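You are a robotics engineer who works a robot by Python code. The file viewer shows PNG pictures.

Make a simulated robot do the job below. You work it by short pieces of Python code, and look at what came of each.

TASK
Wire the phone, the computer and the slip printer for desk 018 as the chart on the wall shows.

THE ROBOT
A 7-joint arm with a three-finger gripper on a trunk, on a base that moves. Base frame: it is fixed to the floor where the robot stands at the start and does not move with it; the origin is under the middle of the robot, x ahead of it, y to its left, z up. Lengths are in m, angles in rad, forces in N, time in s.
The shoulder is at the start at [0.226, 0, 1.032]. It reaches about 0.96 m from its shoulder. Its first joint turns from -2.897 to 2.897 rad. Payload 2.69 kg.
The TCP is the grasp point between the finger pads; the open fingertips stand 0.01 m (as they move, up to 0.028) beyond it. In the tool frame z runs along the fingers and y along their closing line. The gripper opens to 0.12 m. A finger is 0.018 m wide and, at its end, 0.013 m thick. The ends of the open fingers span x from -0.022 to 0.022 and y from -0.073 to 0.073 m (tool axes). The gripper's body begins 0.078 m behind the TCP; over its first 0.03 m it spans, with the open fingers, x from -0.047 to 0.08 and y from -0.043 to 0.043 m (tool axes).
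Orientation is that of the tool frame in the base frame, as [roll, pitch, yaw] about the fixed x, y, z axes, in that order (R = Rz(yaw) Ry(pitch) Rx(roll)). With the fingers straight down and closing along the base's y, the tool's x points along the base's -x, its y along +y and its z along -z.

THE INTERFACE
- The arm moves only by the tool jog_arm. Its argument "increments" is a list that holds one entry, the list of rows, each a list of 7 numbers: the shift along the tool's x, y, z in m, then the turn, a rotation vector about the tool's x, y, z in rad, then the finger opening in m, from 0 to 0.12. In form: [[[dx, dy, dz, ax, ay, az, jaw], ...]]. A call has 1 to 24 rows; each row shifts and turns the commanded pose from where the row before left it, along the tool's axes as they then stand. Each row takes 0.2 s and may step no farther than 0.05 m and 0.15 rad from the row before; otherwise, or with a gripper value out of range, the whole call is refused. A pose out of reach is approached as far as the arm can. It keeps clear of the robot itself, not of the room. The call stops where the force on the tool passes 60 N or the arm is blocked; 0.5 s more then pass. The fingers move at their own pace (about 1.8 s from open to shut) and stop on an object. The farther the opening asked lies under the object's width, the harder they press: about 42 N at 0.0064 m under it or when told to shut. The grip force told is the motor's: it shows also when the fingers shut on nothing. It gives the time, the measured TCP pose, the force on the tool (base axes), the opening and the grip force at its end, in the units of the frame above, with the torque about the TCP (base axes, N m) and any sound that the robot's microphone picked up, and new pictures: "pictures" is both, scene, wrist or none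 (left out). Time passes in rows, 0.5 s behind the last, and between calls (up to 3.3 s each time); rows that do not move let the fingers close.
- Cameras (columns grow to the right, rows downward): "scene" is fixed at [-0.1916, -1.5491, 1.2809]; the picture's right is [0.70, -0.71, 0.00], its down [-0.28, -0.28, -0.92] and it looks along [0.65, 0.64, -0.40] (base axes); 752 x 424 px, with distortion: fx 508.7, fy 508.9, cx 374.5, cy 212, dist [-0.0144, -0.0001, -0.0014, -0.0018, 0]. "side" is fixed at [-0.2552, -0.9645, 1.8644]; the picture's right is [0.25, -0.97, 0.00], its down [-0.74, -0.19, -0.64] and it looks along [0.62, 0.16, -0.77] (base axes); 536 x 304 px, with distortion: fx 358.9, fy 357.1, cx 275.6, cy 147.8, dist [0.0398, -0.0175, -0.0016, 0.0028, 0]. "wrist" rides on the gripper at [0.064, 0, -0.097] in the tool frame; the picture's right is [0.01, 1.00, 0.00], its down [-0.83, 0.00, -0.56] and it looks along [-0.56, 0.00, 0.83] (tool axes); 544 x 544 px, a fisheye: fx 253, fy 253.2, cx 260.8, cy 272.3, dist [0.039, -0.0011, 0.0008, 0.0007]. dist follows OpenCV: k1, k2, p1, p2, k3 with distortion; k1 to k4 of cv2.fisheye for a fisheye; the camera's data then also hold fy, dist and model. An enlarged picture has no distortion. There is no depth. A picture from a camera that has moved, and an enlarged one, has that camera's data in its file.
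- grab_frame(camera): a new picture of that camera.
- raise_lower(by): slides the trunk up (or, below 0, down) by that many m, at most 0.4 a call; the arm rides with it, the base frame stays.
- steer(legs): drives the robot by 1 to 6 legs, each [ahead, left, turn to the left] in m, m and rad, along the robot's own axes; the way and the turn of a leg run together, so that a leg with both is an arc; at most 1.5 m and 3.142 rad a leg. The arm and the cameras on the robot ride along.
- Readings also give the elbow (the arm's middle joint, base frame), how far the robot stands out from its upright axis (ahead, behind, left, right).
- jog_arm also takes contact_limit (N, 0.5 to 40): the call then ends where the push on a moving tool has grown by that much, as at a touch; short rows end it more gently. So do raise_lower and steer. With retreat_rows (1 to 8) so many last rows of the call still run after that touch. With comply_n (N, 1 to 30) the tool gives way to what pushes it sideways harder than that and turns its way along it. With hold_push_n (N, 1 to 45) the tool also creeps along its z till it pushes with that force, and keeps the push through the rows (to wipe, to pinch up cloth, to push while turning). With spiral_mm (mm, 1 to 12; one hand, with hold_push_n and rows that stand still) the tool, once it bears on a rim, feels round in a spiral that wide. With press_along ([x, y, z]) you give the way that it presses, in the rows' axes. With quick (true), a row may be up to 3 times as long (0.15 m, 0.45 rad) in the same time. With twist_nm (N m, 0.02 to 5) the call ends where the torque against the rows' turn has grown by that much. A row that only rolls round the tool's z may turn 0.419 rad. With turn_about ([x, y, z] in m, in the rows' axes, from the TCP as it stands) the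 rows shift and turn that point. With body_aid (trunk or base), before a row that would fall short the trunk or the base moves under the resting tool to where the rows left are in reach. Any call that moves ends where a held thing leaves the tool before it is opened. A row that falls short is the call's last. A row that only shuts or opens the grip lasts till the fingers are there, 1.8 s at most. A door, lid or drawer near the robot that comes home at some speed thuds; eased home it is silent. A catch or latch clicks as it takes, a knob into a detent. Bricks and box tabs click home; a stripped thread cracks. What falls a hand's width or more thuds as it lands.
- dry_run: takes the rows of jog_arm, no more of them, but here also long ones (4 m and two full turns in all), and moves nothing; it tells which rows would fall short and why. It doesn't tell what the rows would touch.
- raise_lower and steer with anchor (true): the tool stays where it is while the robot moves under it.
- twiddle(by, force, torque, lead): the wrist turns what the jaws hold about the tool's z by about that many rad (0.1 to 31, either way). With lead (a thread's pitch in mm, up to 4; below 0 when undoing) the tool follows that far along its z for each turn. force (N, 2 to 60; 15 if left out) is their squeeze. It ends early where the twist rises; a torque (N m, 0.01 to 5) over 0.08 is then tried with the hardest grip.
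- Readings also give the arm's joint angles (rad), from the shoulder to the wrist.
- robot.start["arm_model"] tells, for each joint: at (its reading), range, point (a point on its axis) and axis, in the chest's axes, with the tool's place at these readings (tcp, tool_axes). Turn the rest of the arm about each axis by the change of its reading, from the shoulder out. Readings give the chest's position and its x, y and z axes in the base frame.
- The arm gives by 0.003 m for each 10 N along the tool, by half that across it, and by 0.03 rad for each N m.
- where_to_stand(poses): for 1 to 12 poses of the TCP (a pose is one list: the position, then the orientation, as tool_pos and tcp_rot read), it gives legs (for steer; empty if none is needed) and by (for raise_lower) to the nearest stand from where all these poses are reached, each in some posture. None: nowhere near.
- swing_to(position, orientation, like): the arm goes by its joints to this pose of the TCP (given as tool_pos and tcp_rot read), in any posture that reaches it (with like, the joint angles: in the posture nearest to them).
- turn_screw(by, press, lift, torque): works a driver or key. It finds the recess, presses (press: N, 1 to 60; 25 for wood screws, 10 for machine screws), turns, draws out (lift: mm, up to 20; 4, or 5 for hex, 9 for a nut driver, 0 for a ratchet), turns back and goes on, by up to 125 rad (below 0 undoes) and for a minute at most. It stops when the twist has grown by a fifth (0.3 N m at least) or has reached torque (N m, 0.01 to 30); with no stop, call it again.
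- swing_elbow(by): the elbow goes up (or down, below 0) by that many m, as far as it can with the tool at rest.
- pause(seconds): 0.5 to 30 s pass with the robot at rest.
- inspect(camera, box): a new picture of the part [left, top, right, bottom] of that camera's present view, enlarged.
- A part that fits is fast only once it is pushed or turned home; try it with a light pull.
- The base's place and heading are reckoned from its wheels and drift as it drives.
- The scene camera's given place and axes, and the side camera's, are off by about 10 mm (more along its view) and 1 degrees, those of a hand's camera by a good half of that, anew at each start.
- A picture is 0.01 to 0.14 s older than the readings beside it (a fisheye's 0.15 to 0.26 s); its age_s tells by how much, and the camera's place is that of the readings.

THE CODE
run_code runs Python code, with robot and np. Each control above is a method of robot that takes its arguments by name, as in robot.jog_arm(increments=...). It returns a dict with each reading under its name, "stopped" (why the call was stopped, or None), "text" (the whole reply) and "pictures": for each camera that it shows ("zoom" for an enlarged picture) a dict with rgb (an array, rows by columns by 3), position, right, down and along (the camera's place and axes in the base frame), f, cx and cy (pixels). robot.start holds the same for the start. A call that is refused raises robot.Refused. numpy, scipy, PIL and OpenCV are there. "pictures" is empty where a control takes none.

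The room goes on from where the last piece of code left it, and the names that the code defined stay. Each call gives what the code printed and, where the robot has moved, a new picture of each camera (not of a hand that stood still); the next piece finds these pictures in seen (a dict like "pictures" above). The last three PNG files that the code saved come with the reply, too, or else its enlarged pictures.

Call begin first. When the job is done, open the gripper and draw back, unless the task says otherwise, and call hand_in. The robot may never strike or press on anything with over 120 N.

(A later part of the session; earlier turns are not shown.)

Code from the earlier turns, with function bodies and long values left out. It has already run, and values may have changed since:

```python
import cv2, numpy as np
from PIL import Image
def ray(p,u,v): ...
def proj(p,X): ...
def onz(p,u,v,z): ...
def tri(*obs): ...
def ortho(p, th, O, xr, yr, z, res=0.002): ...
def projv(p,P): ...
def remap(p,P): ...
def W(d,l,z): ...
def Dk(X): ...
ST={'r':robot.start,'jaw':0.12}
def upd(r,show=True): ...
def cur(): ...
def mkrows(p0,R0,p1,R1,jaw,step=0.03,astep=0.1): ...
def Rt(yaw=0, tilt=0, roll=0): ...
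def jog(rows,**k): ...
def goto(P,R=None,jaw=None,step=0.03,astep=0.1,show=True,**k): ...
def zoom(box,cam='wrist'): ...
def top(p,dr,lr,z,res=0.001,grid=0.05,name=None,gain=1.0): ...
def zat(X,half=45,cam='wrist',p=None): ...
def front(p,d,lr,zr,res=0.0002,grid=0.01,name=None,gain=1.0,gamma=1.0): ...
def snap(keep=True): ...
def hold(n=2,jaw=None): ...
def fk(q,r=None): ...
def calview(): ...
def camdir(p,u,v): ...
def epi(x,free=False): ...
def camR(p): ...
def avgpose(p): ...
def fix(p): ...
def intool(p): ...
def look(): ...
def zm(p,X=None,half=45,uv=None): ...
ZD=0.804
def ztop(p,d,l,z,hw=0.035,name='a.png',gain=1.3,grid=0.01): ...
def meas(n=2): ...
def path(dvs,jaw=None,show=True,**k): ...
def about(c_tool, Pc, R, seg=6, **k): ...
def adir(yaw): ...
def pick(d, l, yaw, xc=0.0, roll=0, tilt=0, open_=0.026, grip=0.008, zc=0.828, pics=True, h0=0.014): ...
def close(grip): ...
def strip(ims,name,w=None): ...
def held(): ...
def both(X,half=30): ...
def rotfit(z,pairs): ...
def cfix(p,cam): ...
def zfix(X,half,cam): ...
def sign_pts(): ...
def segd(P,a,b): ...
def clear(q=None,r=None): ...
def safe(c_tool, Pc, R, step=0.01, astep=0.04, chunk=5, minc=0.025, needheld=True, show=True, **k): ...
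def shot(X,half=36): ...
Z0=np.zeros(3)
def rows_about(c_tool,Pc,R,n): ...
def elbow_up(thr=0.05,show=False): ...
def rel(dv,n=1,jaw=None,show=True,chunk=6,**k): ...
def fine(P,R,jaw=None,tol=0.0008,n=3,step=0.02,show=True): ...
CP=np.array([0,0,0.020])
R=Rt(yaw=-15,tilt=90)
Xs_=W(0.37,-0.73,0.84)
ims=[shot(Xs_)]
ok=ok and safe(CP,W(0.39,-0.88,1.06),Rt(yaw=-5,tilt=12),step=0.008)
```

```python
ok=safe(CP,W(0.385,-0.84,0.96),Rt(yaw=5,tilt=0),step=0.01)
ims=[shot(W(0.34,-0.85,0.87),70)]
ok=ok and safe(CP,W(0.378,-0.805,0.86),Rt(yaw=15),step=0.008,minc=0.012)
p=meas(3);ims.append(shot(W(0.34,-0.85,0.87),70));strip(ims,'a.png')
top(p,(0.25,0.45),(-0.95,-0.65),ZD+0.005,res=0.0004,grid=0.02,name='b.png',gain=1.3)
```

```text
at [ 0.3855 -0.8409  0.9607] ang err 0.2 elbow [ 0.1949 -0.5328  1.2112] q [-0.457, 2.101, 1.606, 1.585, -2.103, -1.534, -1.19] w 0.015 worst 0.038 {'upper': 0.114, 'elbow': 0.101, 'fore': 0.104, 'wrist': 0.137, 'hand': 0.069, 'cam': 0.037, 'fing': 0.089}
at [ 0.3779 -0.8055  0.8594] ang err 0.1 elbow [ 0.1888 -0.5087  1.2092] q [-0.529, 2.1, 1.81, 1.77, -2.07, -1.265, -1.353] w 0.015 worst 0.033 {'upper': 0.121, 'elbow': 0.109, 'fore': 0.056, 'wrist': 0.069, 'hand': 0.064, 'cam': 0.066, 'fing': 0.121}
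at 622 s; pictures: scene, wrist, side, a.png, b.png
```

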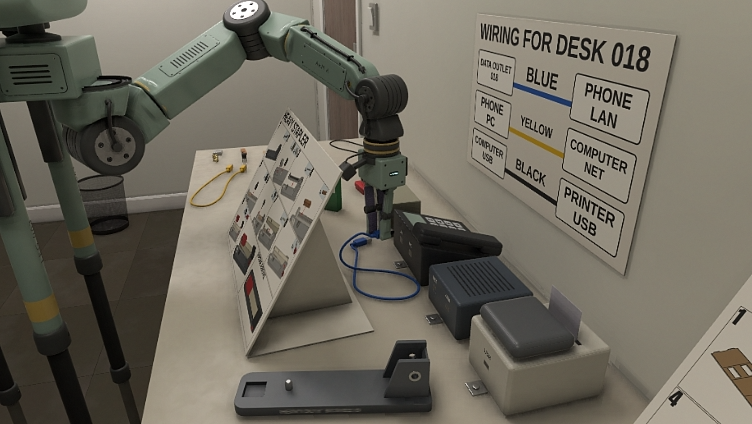

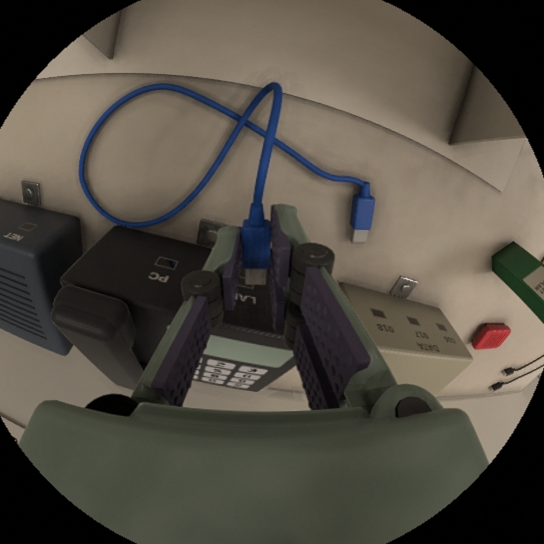

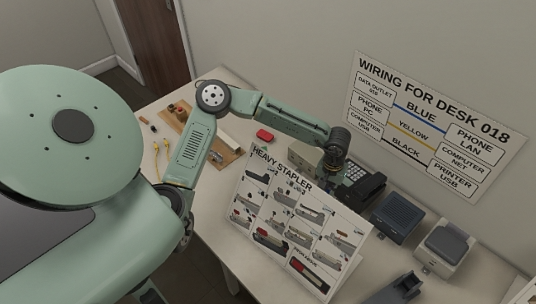

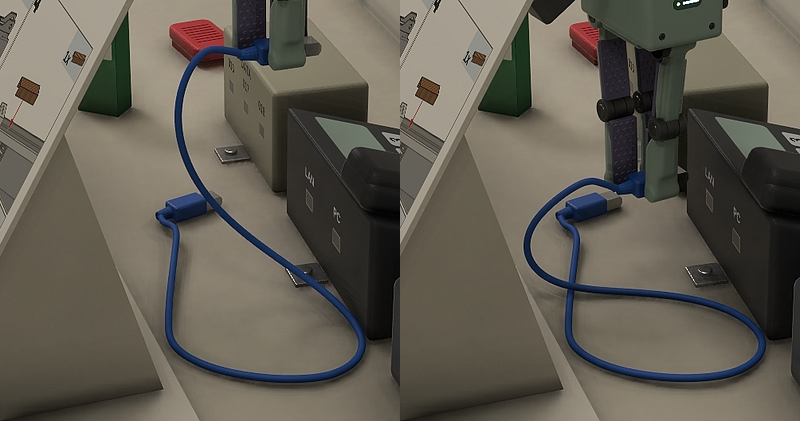

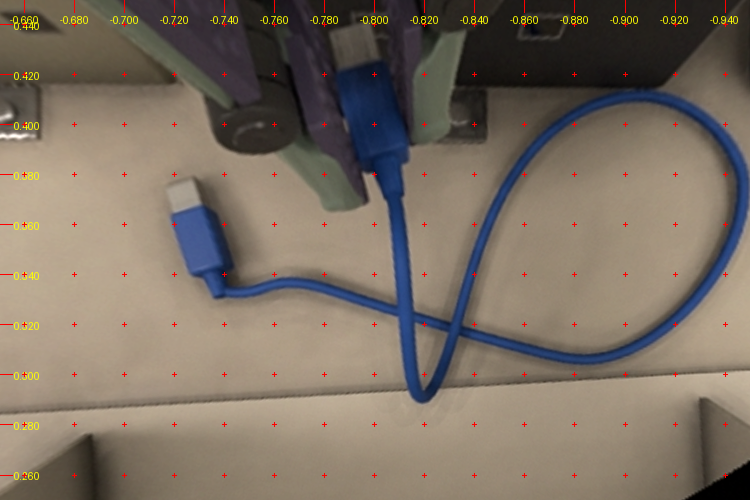

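```python
ok=safe(CP,W(0.374,-0.800,0.825),Rt(yaw=10),step=0.008,minc=0.012)
r=rel([0,0,-0.024],16,contact_limit=3.5,chunk=4)
hold(4,0.0195);p=meas(2)
Image.fromarray(zm(p,uv=(261,240),half=70)['rgb']).save('a.png')
zz=ztop(p,0.374,-0.800,ZD+0.012,hw=0.03,name='b.png');print(Dk(p['P']))
```

```text
at [ 0.3724 -0.8019  0.8259] ang err 0.2 elbow [ 0.1926 -0.5145  1.2052] q [-0.511, 2.112, 1.904, 1.81, -2.065, -1.164, -1.272] w 0.015 worst 0.021 {'upper': 0.12, 'elbow': 0.108, 'fore': 0.039, 'wrist': 0.055, 'hand': 0.059, 'cam': 0.077, 'fing': 0.113}
t 631.3 stop stopped in row 3: the force on the tool changed by as much as was asked; the commanded pose now lies on the row's line, as far along as the tool got desk [ 0.3743 -0.8012  0.8284] F [0.3594 1.1493 0.5   ] w 0.015 ff 15.2
   clear ('fore', 0.031)
[ 0.3744 -0.8013  0.8284]
at 633 s; pictures: scene, wrist, side, a.png, b.png
```

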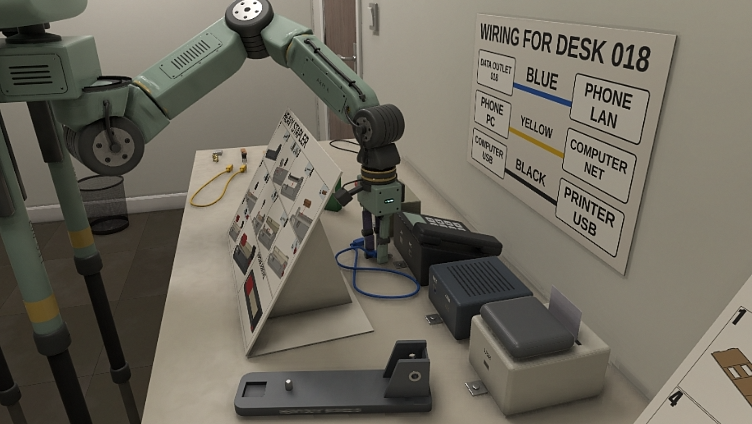

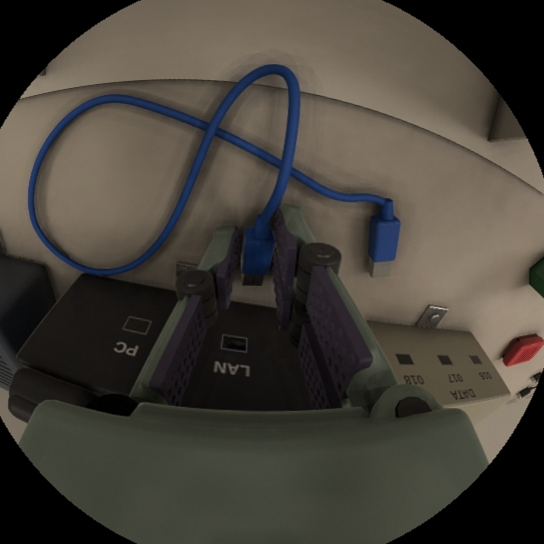

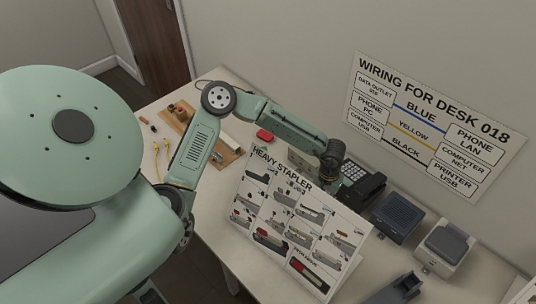

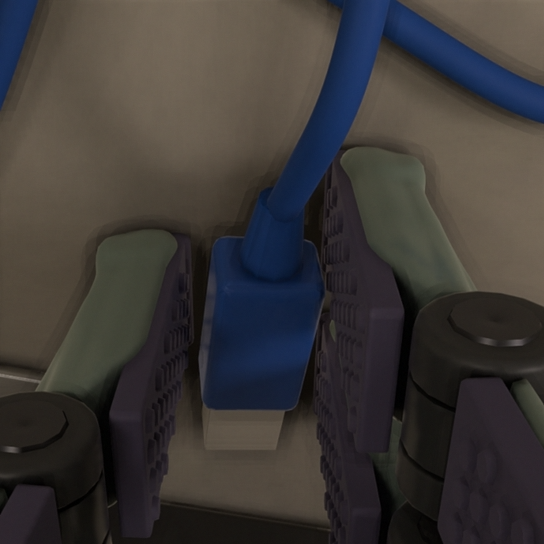

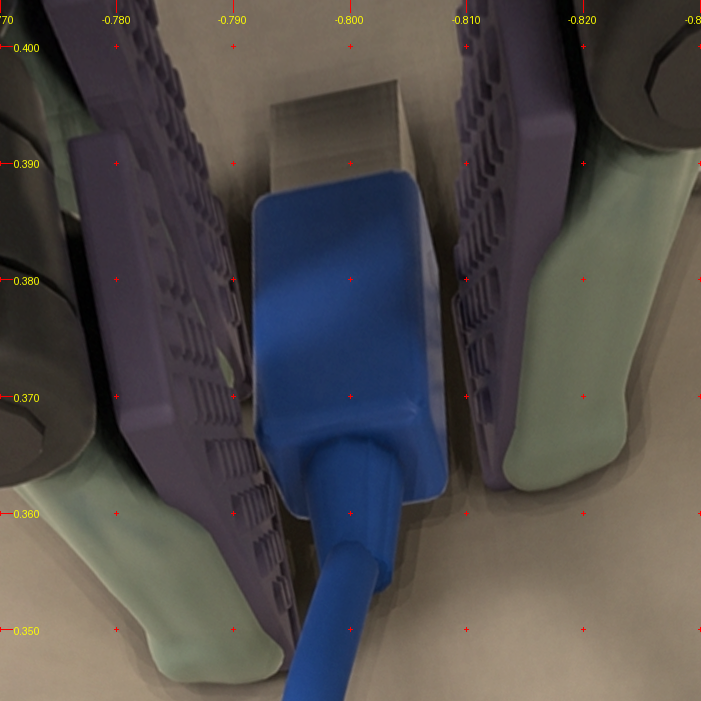

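```python
zz=zfix(W(0.35,-0.81,0.83),36,'scene')
top(p,(0.25,0.45),(-0.95,-0.65),ZD+0.005,res=0.0004,grid=0.02,name='b.png',gain=1.3)
Image.fromarray(zz['rgb']).save('a.png')
```

```text
at 633 s; pictures: b.png, a.png
```

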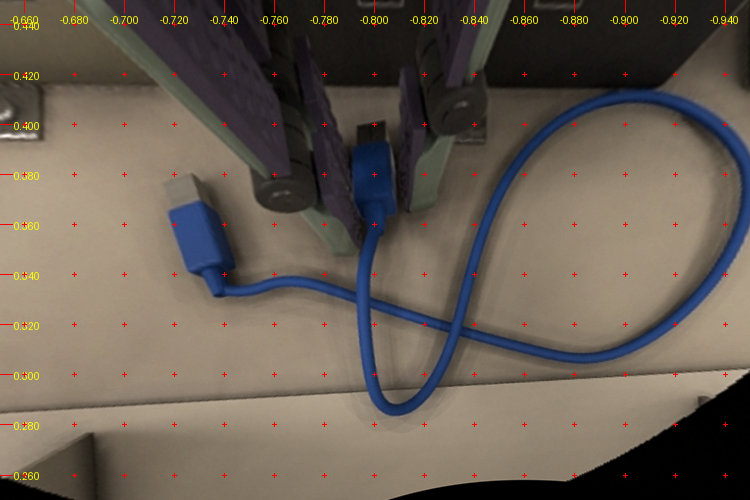

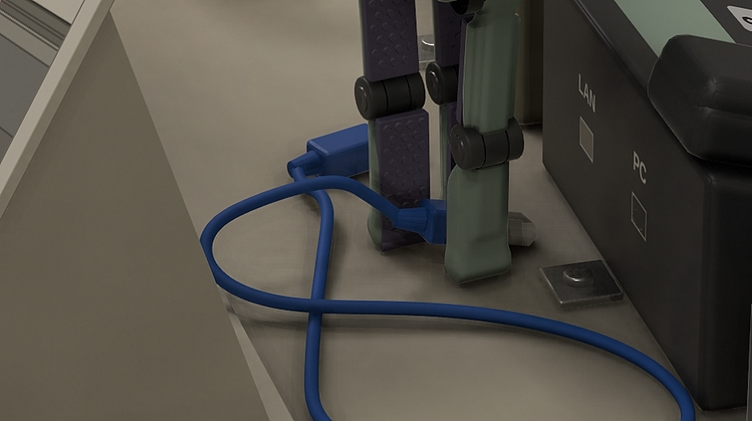

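```python
close(0.012)
rel([0,0,0.03],6)
ok=held() and safe(CP,W(0.378,-0.80,0.89),Rt(yaw=75),step=0.008,astep=0.06,minc=0.012)
ims=[shot(W(0.35,-0.85,0.85),55)]
ok=ok and safe(CP,W(0.370,-0.795,0.83),Rt(yaw=75),step=0.008,minc=0.012)
ims.append(shot(W(0.35,-0.85,0.85),55));strip(ims,'a.png')
p=meas(2);top(p,(0.25,0.45),(-0.95,-0.65),ZD+0.005,res=0.0004,grid=0.02,name='b.png',gain=1.3)
```

```text
t 634.4 stop None desk [ 0.3761 -0.8012  0.8288] F [ 0.3429  0.206  -0.5   ] w 0.0151 ff 16.0
t 635.9 stop None desk [ 0.3748 -0.8011  0.8576] F [-0.1714 -0.103  -0.7   ] w 0.0151 ff 15.9
   clear ('fore', 0.038)
at [ 0.378  -0.799   0.8917] ang err 0.3 elbow [ 0.1909 -0.4925  1.1886] q [-0.579, 2.032, 1.656, 1.758, -2.011, -1.41, -2.429] w 0.0151 worst 0.033 {'upper': 0.119, 'elbow': 0.107, 'fore': 0.064, 'wrist': 0.085, 'hand': 0.063, 'cam': 0.081, 'fing': 0.104}
at [ 0.3684 -0.7971  0.8305] ang err 0.1 elbow [ 0.1862 -0.5126  1.2167] q [-0.529, 2.138, 1.904, 1.829, -2.087, -1.157, -2.395] w 0.0151 worst 0.023 {'upper': 0.127, 'elbow': 0.116, 'fore': 0.039, 'wrist': 0.053, 'hand': 0.056, 'cam': 0.099, 'fing': 0.106}
at 648 s; pictures: scene, wrist, side, a.png, b.png
```

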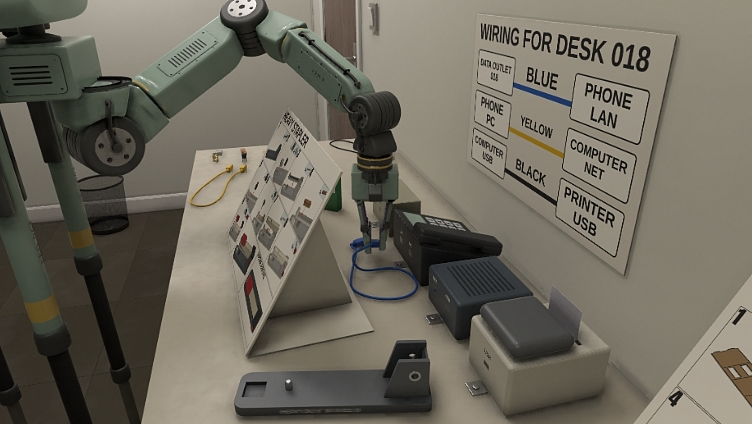

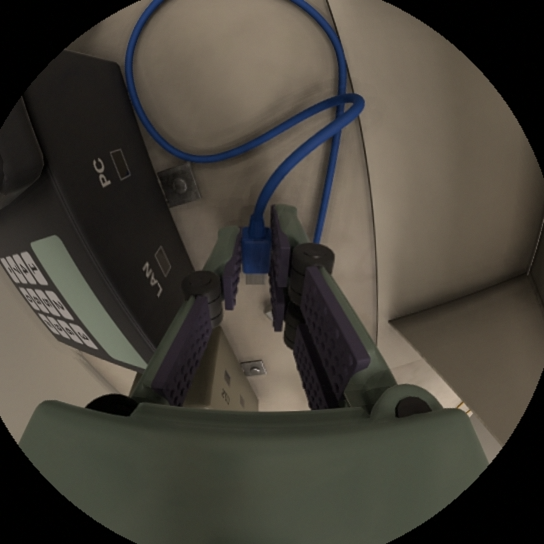

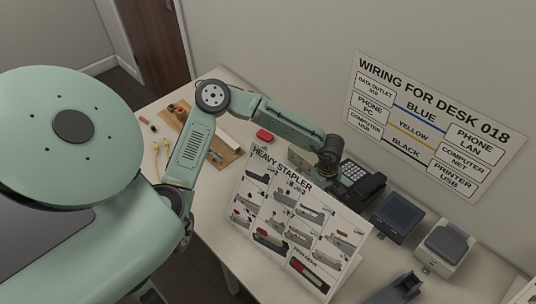

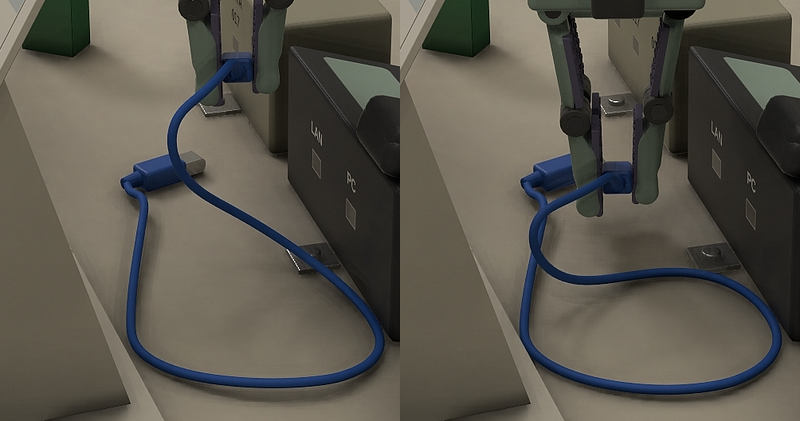

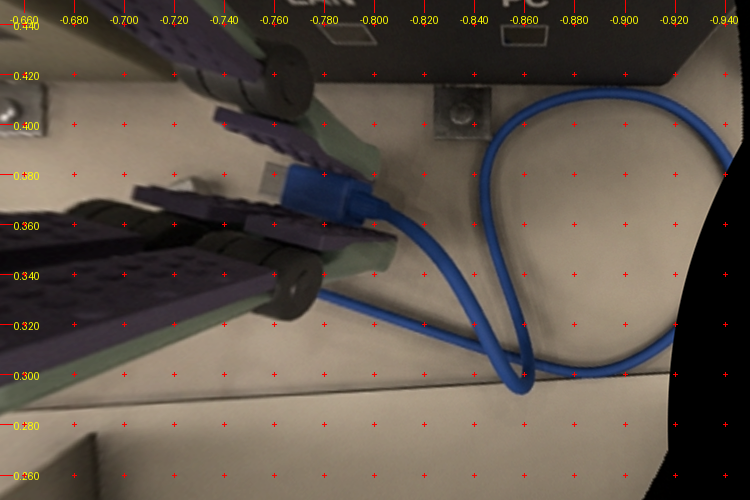

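```python
r=rel([0,0,-0.027],18,contact_limit=3.5,chunk=4)
hold(4,0.0195);p=meas(2);print(Dk(p['P']))
Image.fromarray(zm(p,uv=(261,240),half=70)['rgb']).save('a.png')
Image.fromarray(zfix(W(0.35,-0.81,0.83),36,'scene')['rgb']).save('b.png')
```

```text
t 654.7 stop stopped in row 4: the force on the tool changed by as much as was asked; the commanded pose now lies on the row's line, as far along as the tool got desk [ 0.3701 -0.7959  0.8271] F [-0.3602  0.0169  0.6   ] w 0.0151 ff 15.6
   clear ('fore', 0.025)
[ 0.3691 -0.7955  0.8275]
at 656 s; pictures: scene, wrist, side, a.png, b.png
```

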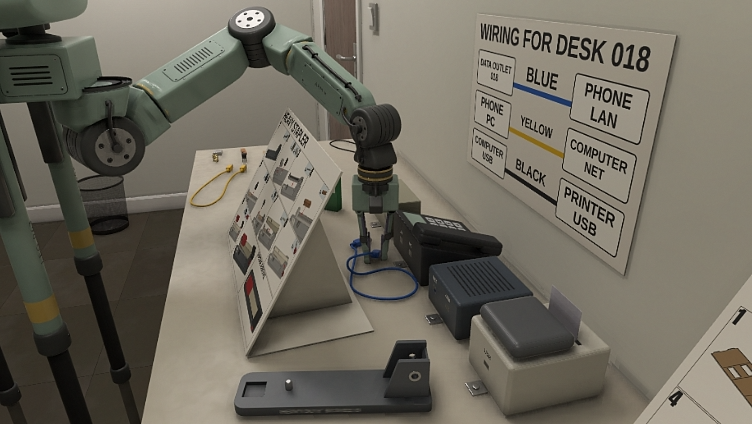

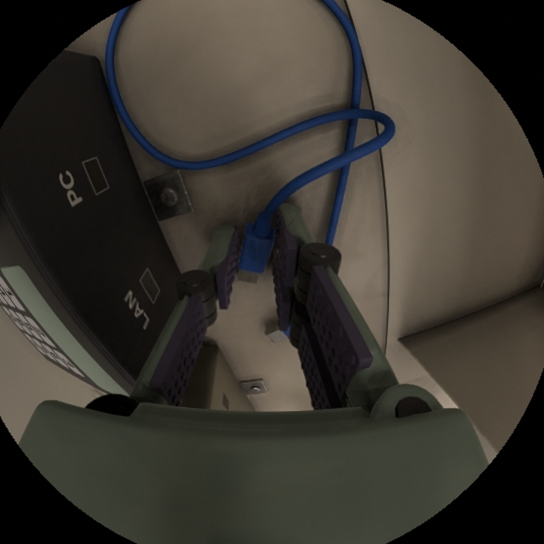

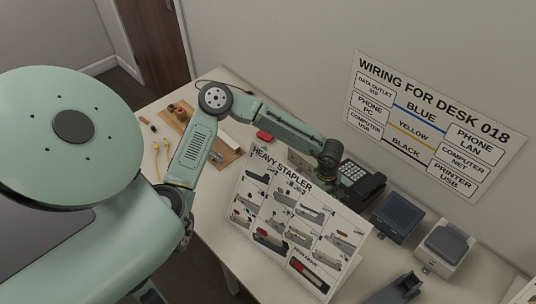

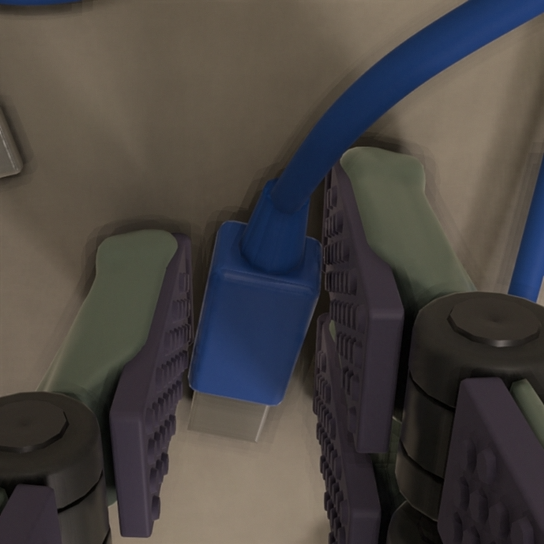

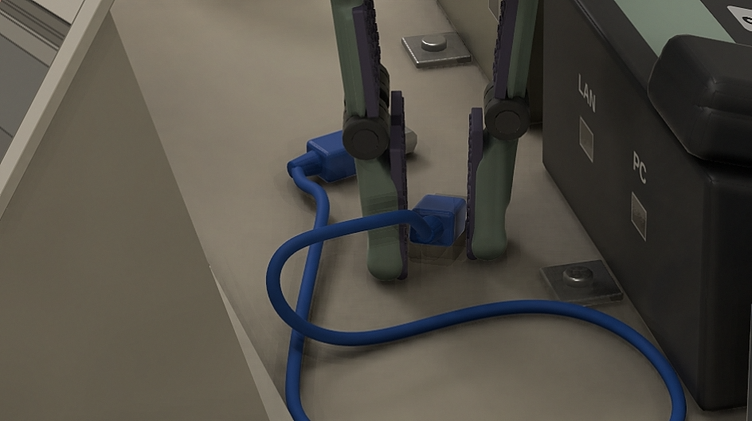

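```python
hold(5,0.032);rel([0,0,0.025],5);elbow_up();p=meas(3);print(Dk(p['P']))
zz=ztop(p,0.368,-0.795,ZD+0.012,hw=0.04,name='a.png')
Image.fromarray(zfix(W(0.35,-0.81,0.83),36,'scene')['rgb']).save('b.png')
```

```text
t 659.4 stop None desk [ 0.3695 -0.7948  0.8523] F [-0.3602  0.0169  0.6   ] w 0.0326 ff 0.1
   clear ('fore', 0.025)
[ 0.3693 -0.7949  0.8524]
at 661 s; pictures: scene, wrist, side, a.png, b.png
```

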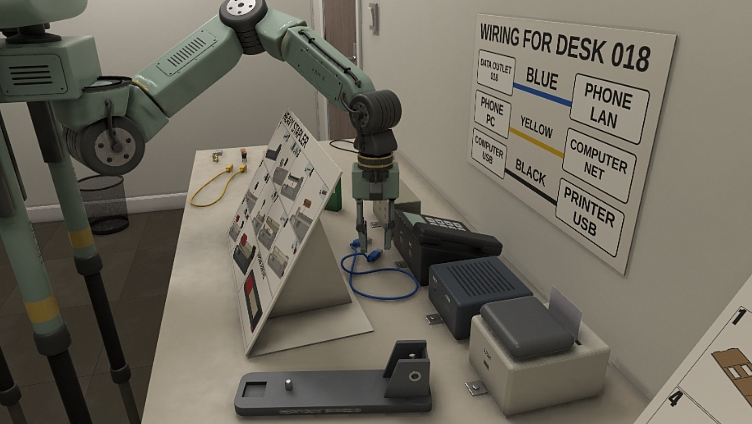

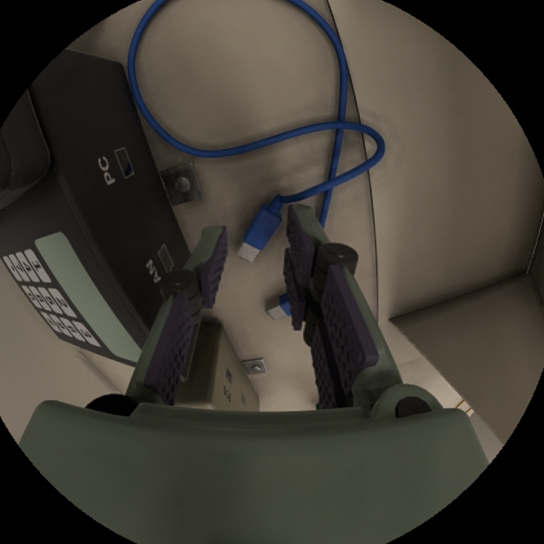

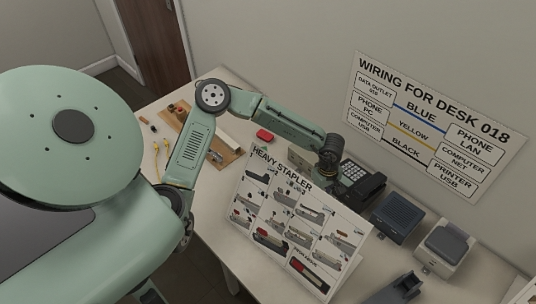

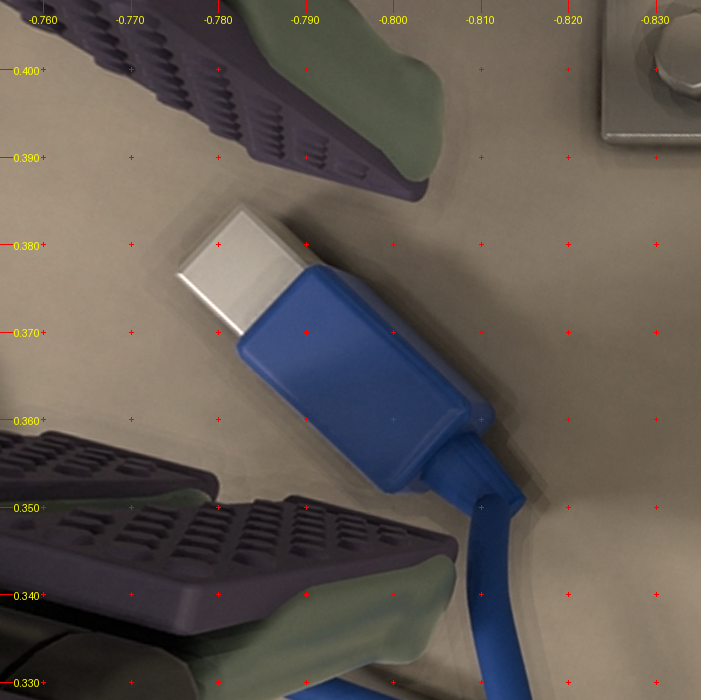

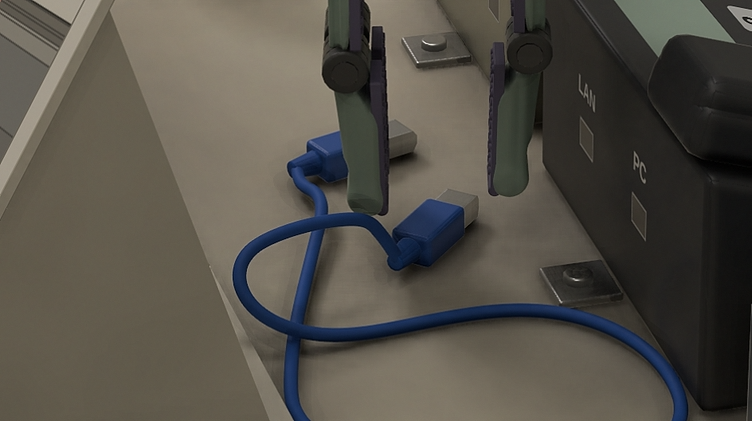

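```python
def pick2(d,l,yaw,xc=-0.0135,zc=0.828,open_=0.026,grip=0.012,lift=0.02,via=0.035):
    R=Rt(yaw=yaw);T=np.array([d,l,0.])+xc*adir(yaw)
    hold(2,open_)
    if via: fine(W(T[0],T[1],zc+via),R,n=1,show=False,step=0.012)
    p=fine(W(T[0],T[1],zc+0.015),R,step=0.008);ims=[zm(p,uv=(261,240),half=70)['rgb']]
    r=rel([0,0,-0.021],14,contact_limit=3.5,chunk=4,show=False)
    z=Dk(cur()[0])[2];print('touch z',z,r['stopped'])
    p=look();ims.append(zm(p,uv=(261,240),half=70)['rgb'])
    if z<zc+0.0025:
        close(grip);elbow_up(0.045)
        rel([0,0,0.006],3,show=False);rel([0,0,lift-0.006],4);p=meas(3);upd(ST['r']);ims.append(zm(p,uv=(261,240),half=70)['rgb'])
    strip(ims,'a.png',450)
    return held()
pick2(0.3648,-0.7955,45,via=0.028,lift=0.028)
Image.fromarray(zfix(W(0.36,-0.80,0.84),36,'scene')['rgb']).save('b.png')
```

```text
fine [ 0.3545 -0.8056  0.8434] err [ 0.7047  0.5141 -0.4063] [-0.0892  0.2155  0.1232] F [-0.0927  0.1543 -0.08  ] w 0.0261 ('fore', 0.03)
touch z 0.8320999999999998 stopped in row 3: the force on the tool changed by as much as was asked; the commanded pose now lies on the row's line, as far along as the tool got
at 676 s; pictures: scene, wrist, side, a.png, b.png
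```

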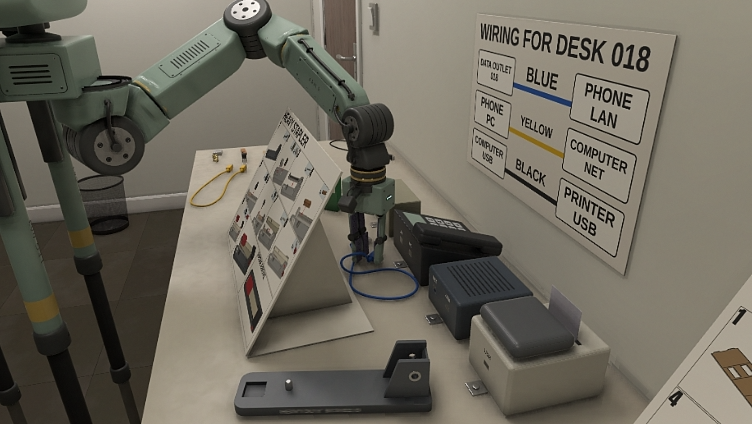

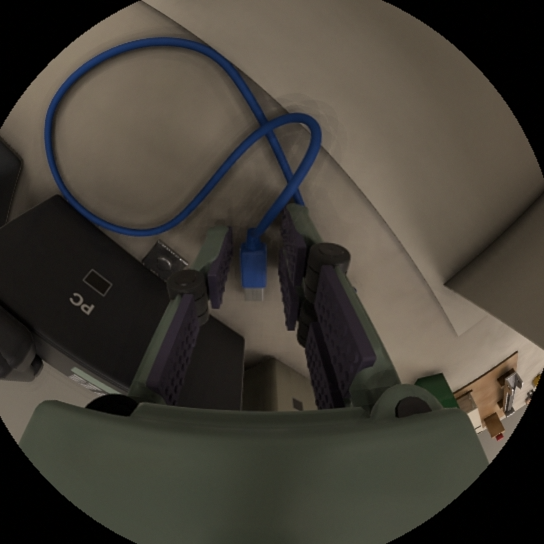

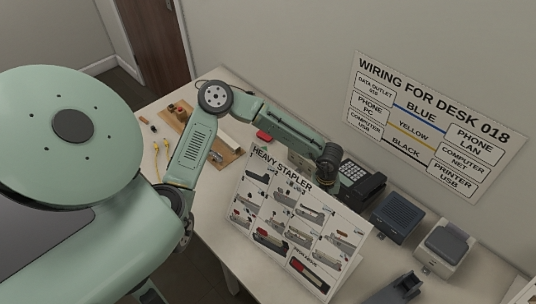

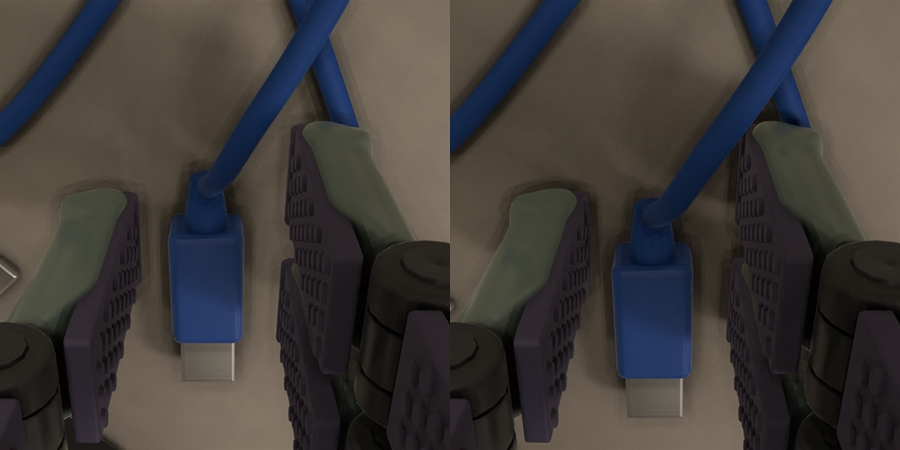

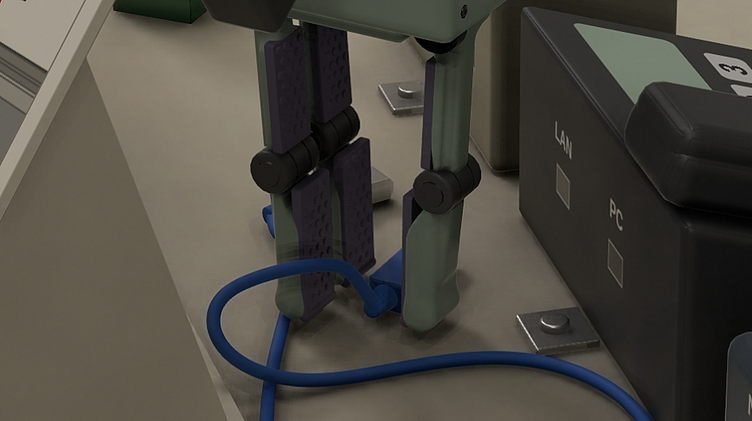

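```python
rel([0,0,0.003],2,show=False)
v=-0.005*np.array([-np.sin(np.radians(45)),np.cos(np.radians(45)),0]);rel(v,2,show=False);elbow_up(0.045)
r=rel([0,0,-0.012],8,contact_limit=3.5,chunk=4);hold(2)
p=look();ims=[zm(p,uv=(261,240),half=70)['rgb']];print(Dk(p['P']))
if Dk(p['P'])[2]<0.8295:
    close(0.012);elbow_up(0.045)
    rel([0,0,0.006],3,show=False);rel([0,0,0.024],4);p=meas(3);upd(ST['r']);ims.append(zm(p,uv=(261,240),half=70)['rgb'])
strip(ims,'a.png',450)
Image.fromarray(zfix(W(0.36,-0.80,0.84),36,'scene')['rgb']).save('b.png')
```

```text
t 681.1 stop stopped in row 3: the force on the tool changed by as much as was asked; the commanded pose now lies on the row's line, as far along as the tool got desk [ 0.3577 -0.808   0.8281] F [-0.6515 -0.2748  0.2   ] w 0.0261 ff 0.1
   clear ('fore', 0.024)
[ 0.3585 -0.8088  0.8283]
t 683.5 stop None desk [ 0.3578 -0.808   0.8281] F [-0.1538 -0.909  -0.4   ] w 0.0152 ff 15.5
t 686.2 stop None desk [ 0.3583 -0.8081  0.8586] F [-0.0173  0.2229  0.1   ] w 0.0152 ff 16.0
   clear ('fore', 0.033)
t 686.8 stop None desk [ 0.3582 -0.8081  0.8585] F [-0.0173  0.2229 -0.7   ] w 0.0152 ff 15.7
at 687 s; pictures: scene, wrist, side, a.png, b.png
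```

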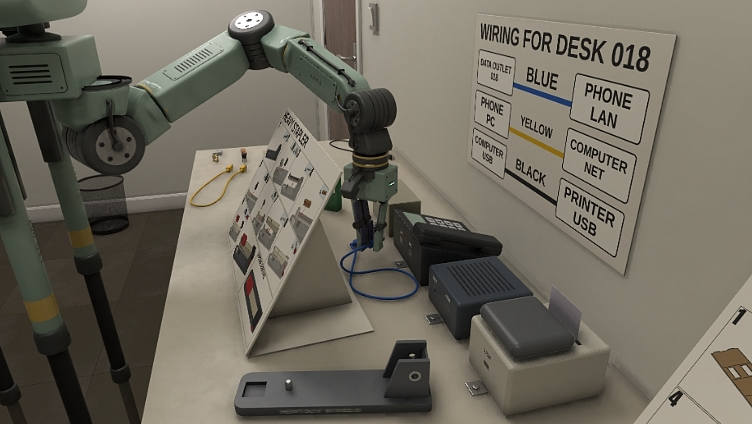

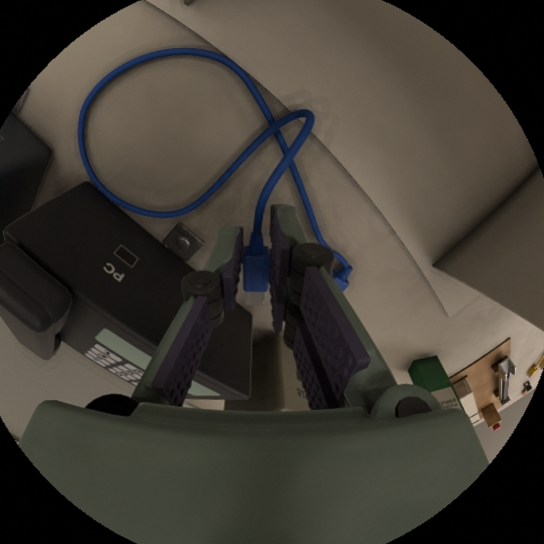

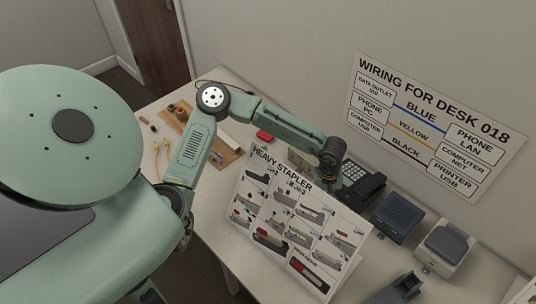

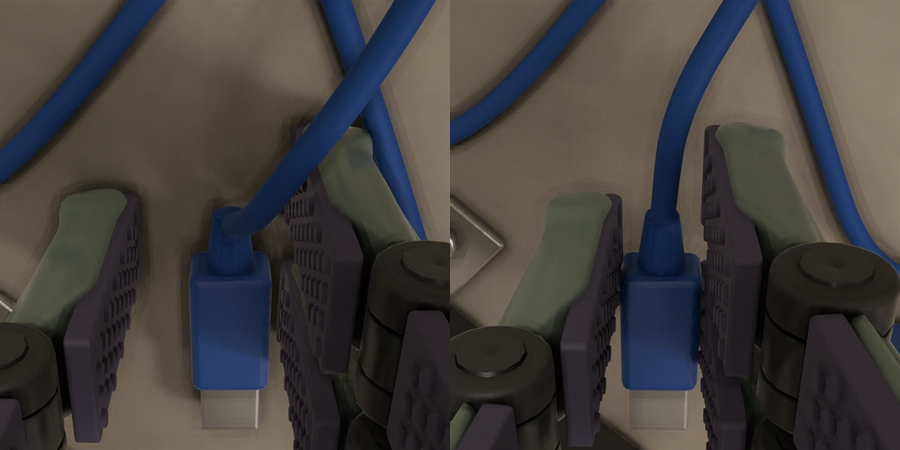

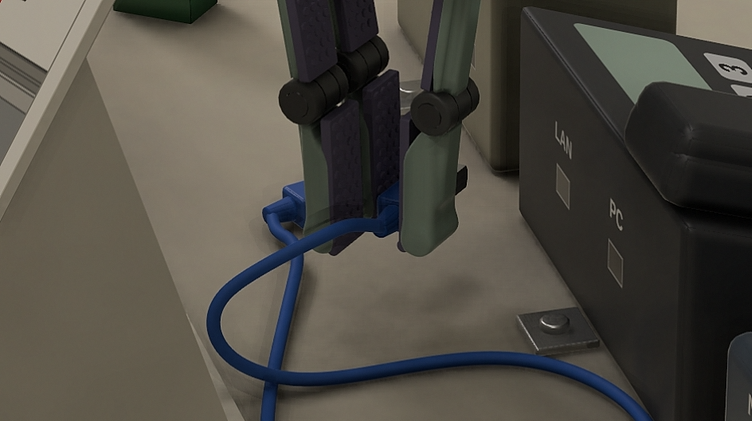

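```python
ok=safe(Z0,W(0.368,-0.805,0.862),Rt(yaw=0),step=0.008,astep=0.08,minc=0.012)
p=fine(W(0.370,-0.805,0.848),Rt(yaw=0),step=0.005)
zz=zm(p,uv=(261,305),half=60);Image.fromarray(zz['rgb']).save('a.png')
zw=zm(p,uv=(261,290),half=150)
front(zw,0.4155,(-0.90,-0.74),(0.795,0.89),res=0.0002,name='b.png',gain=2.5,gamma=0.8)
print(Dk(p['P']),Dk(p['position']))
```

```text
at [ 0.3683 -0.8045  0.8623] ang err 0.3 elbow [ 0.1925 -0.5027  1.1942] q [-0.543, 2.063, 1.803, 1.817, -2.018, -1.25, -1.134] w 0.0152 worst 0.016 {'upper': 0.116, 'elbow': 0.103, 'fore': 0.04, 'wrist': 0.054, 'hand': 0.054, 'cam': 0.065, 'fing': 0.116}
fine [ 0.3706 -0.8051  0.8484] err [-0.6171  0.115  -0.4282] [ 0.1818 -0.0984 -0.4709] F [0.3994 0.2867 0.26  ] w 0.0152 ('fore', 0.037)
[ 0.3706 -0.8051  0.8484] [ 0.306  -0.8036  0.9502]
at 696 s; pictures: scene, wrist, side, a.png, b.png
```

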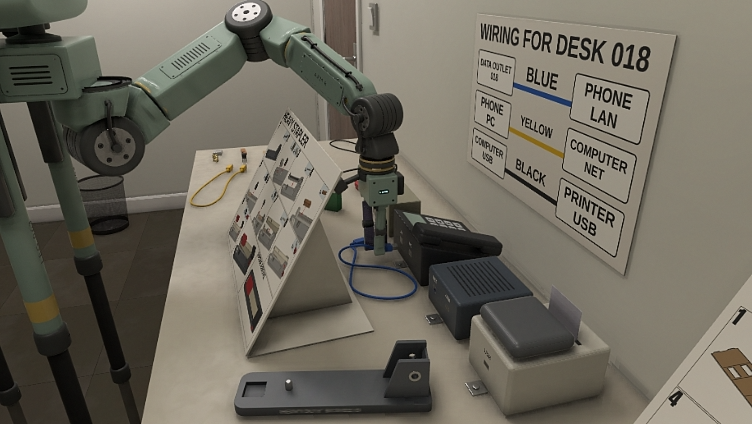

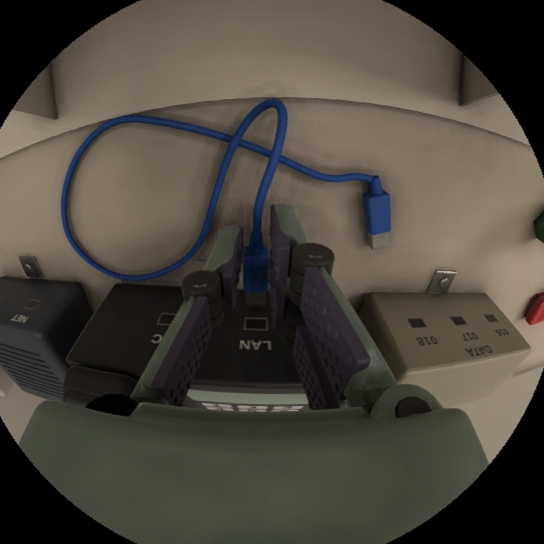

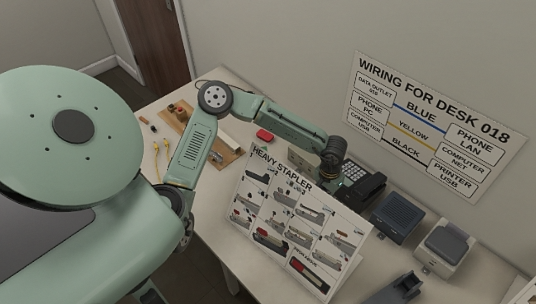

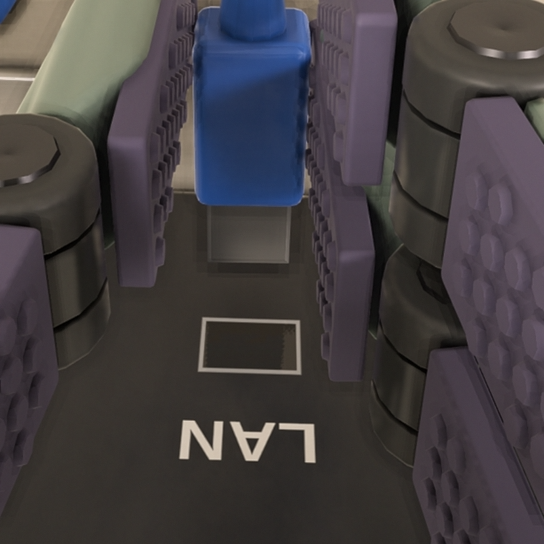

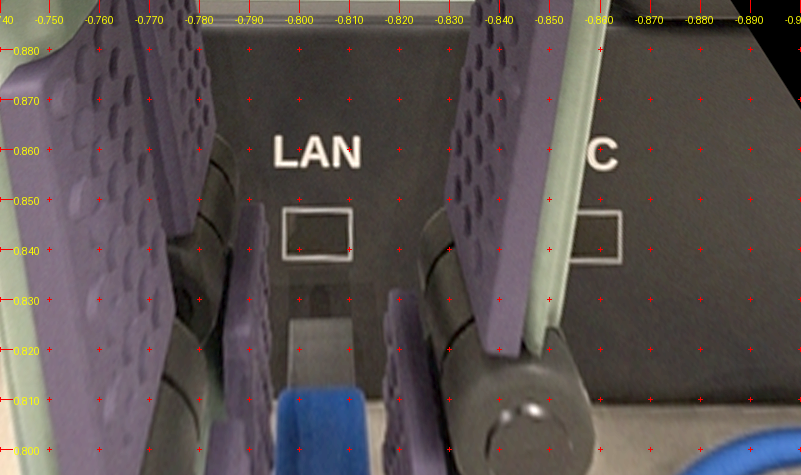

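```python
r=rel([0.016,0,0],16,contact_limit=2.5,chunk=4);p=meas(3);print(Dk(p['P']),ST['r'].get('mean force'))
zz=zm(p,uv=(261,305),half=45);Image.fromarray(zz['rgb']).save('a.png')
Image.fromarray(zfix(W(0.40,-0.805,0.84),36,'scene')['rgb']).save('b.png')
```

```text
t 699.8 stop stopped in row 4: the force on the tool changed by as much as was asked; the commanded pose now lies on the row's line, as far along as the tool got desk [ 0.3761 -0.8059  0.848 ] F [-0.8572 -0.515  -0.2   ] w 0.0152 ff 16.4
   clear ('fore', 0.038)
[ 0.3766 -0.8054  0.8481] [-1.24, 0.68, -0.21]
at 700 s; pictures: scene, wrist, side, a.png, b.png
```

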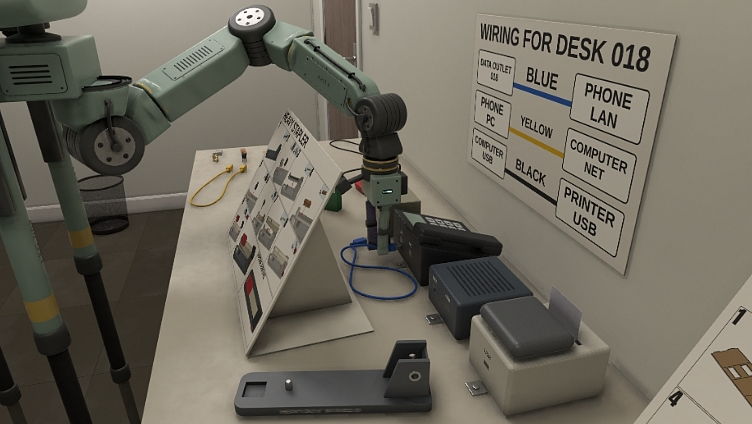

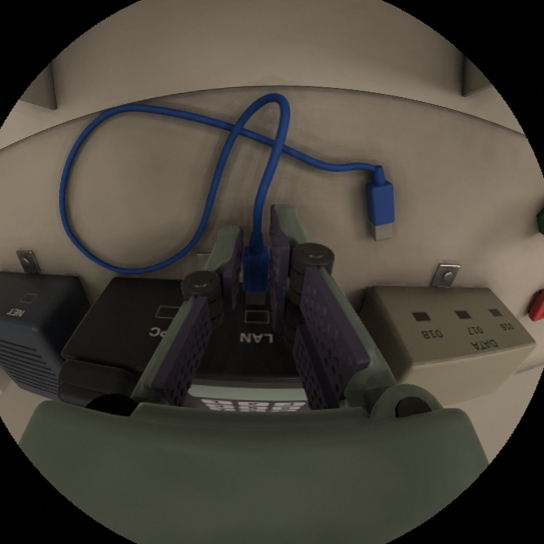

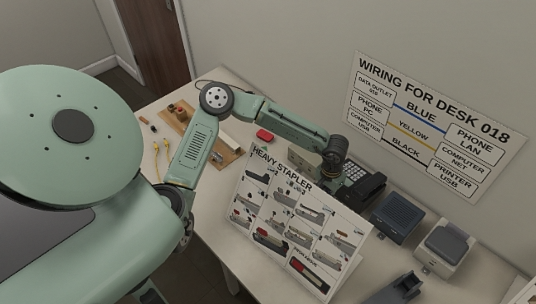

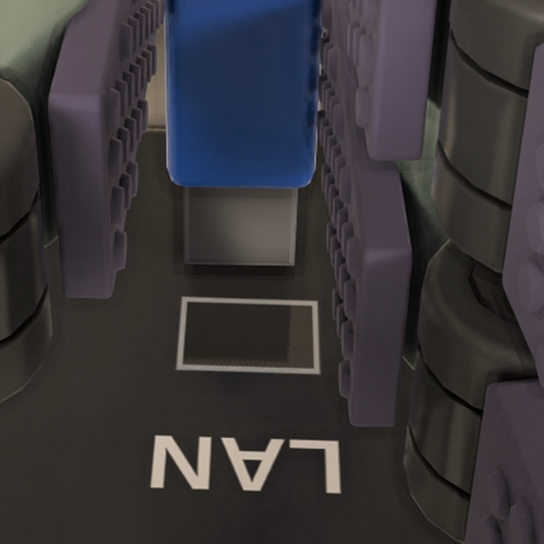

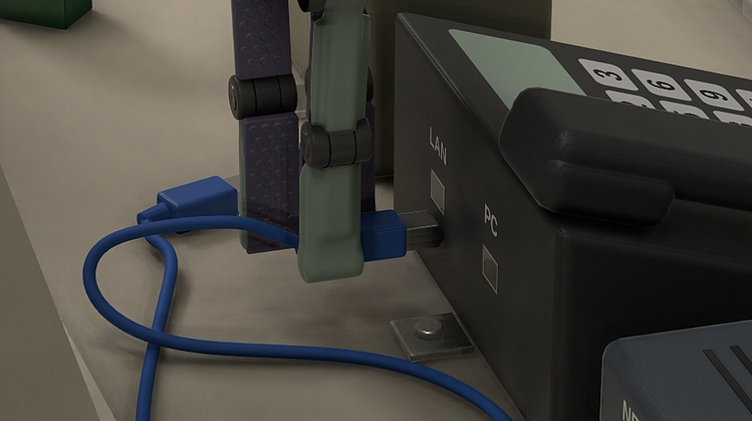

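```python
print(cur())
print(ST.keys())
```

```text
(array([ 0.4102, -0.9615,  0.8481]), array([[-0.8615,  0.5078, -0.0035],
       [ 0.5078,  0.8615, -0.0021],
       [ 0.002 , -0.0036, -1.    ]]))
dict_keys(['r', 'jaw'])
at 700 s; pictures: none, as the robot has not moved
```

```python
rel([-0.003,0,0],2)
p=fine(W(0.3735,-0.8045,0.8597),Rt(yaw=0),step=0.004)
zz=zm(p,uv=(261,205),half=45);Image.fromarray(zz['rgb']).save('a.png')
print(zz['rgb'].shape)
zfix(W(0.41,-0.8045,0.84),30,'side')
```

```text
t 701.2 stop None desk [ 0.3744 -0.8064  0.8471] F [-0.7553  1.0628  0.6   ] w 0.0152 ff 15.4
   clear ('fore', 0.033)
fine [ 0.3727 -0.805   0.8603] err [ 0.7882  0.5134 -0.5693] [-0.1656  0.052   0.0558] F [-0.0207  0.2675 -0.51  ] w 0.0152 ('fore', 0.042)
(544, 544, 3)
at 706 s; pictures: scene, wrist, side, a.png
```

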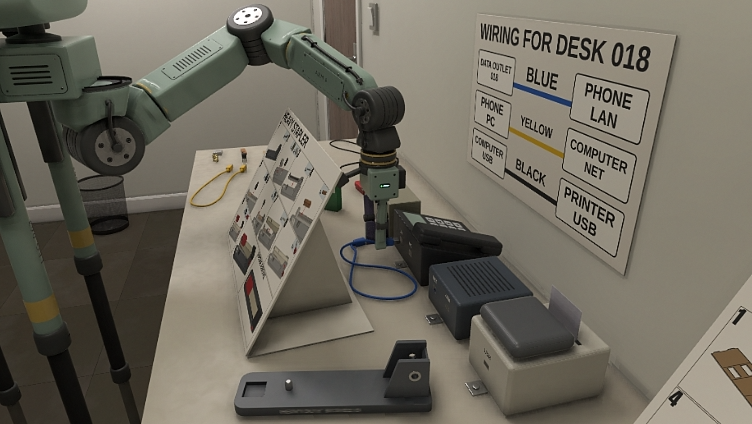

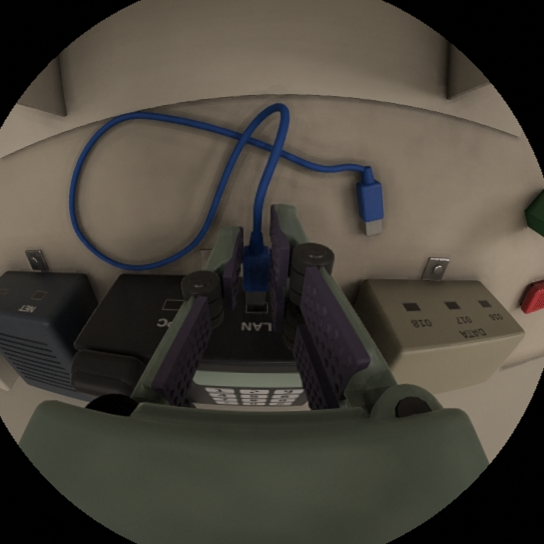

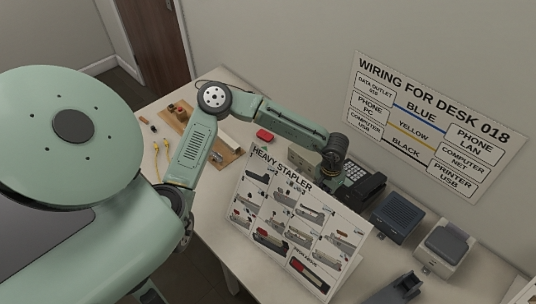

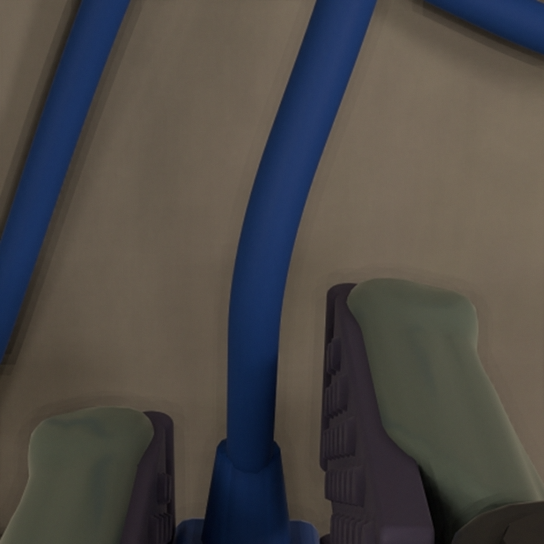

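```python
zz=zm(p,uv=(258,300),half=25)
def enh(a,g=2.2,gam=0.8): return np.clip(255*(a*g/255.)**gam,0,255).astype(np.uint8)
Image.fromarray(enh(zz['rgb'])).save('a.png')
```

```text
at 706 s; pictures: a.png
```

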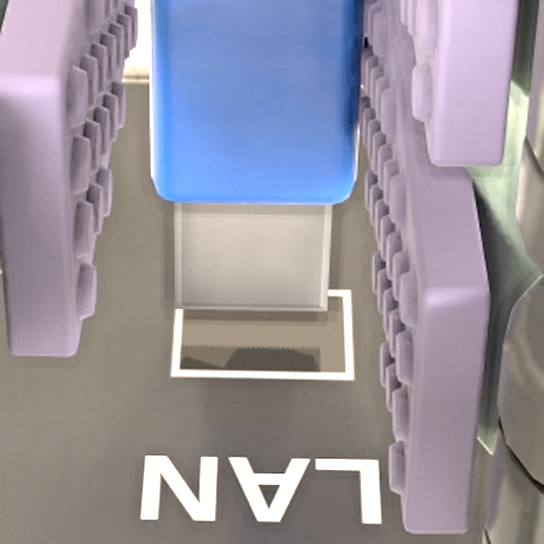

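```python
p=fine(W(0.3752,-0.8043,0.8617),Rt(yaw=0),step=0.002,tol=0.0004)
zz=zm(p,uv=(258,300),half=25)
Image.fromarray(enh(zz['rgb'])).save('a.png')
```

```text
fine [ 0.3752 -0.8038  0.863 ] err [ 0.0287 -0.5091 -1.2639] [-0.2206  0.0919  0.1159] F [ 0.192   0.0687 -0.25  ] w 0.0152 ('fore', 0.046)
at 710 s; pictures: scene, wrist, side, a.png
```

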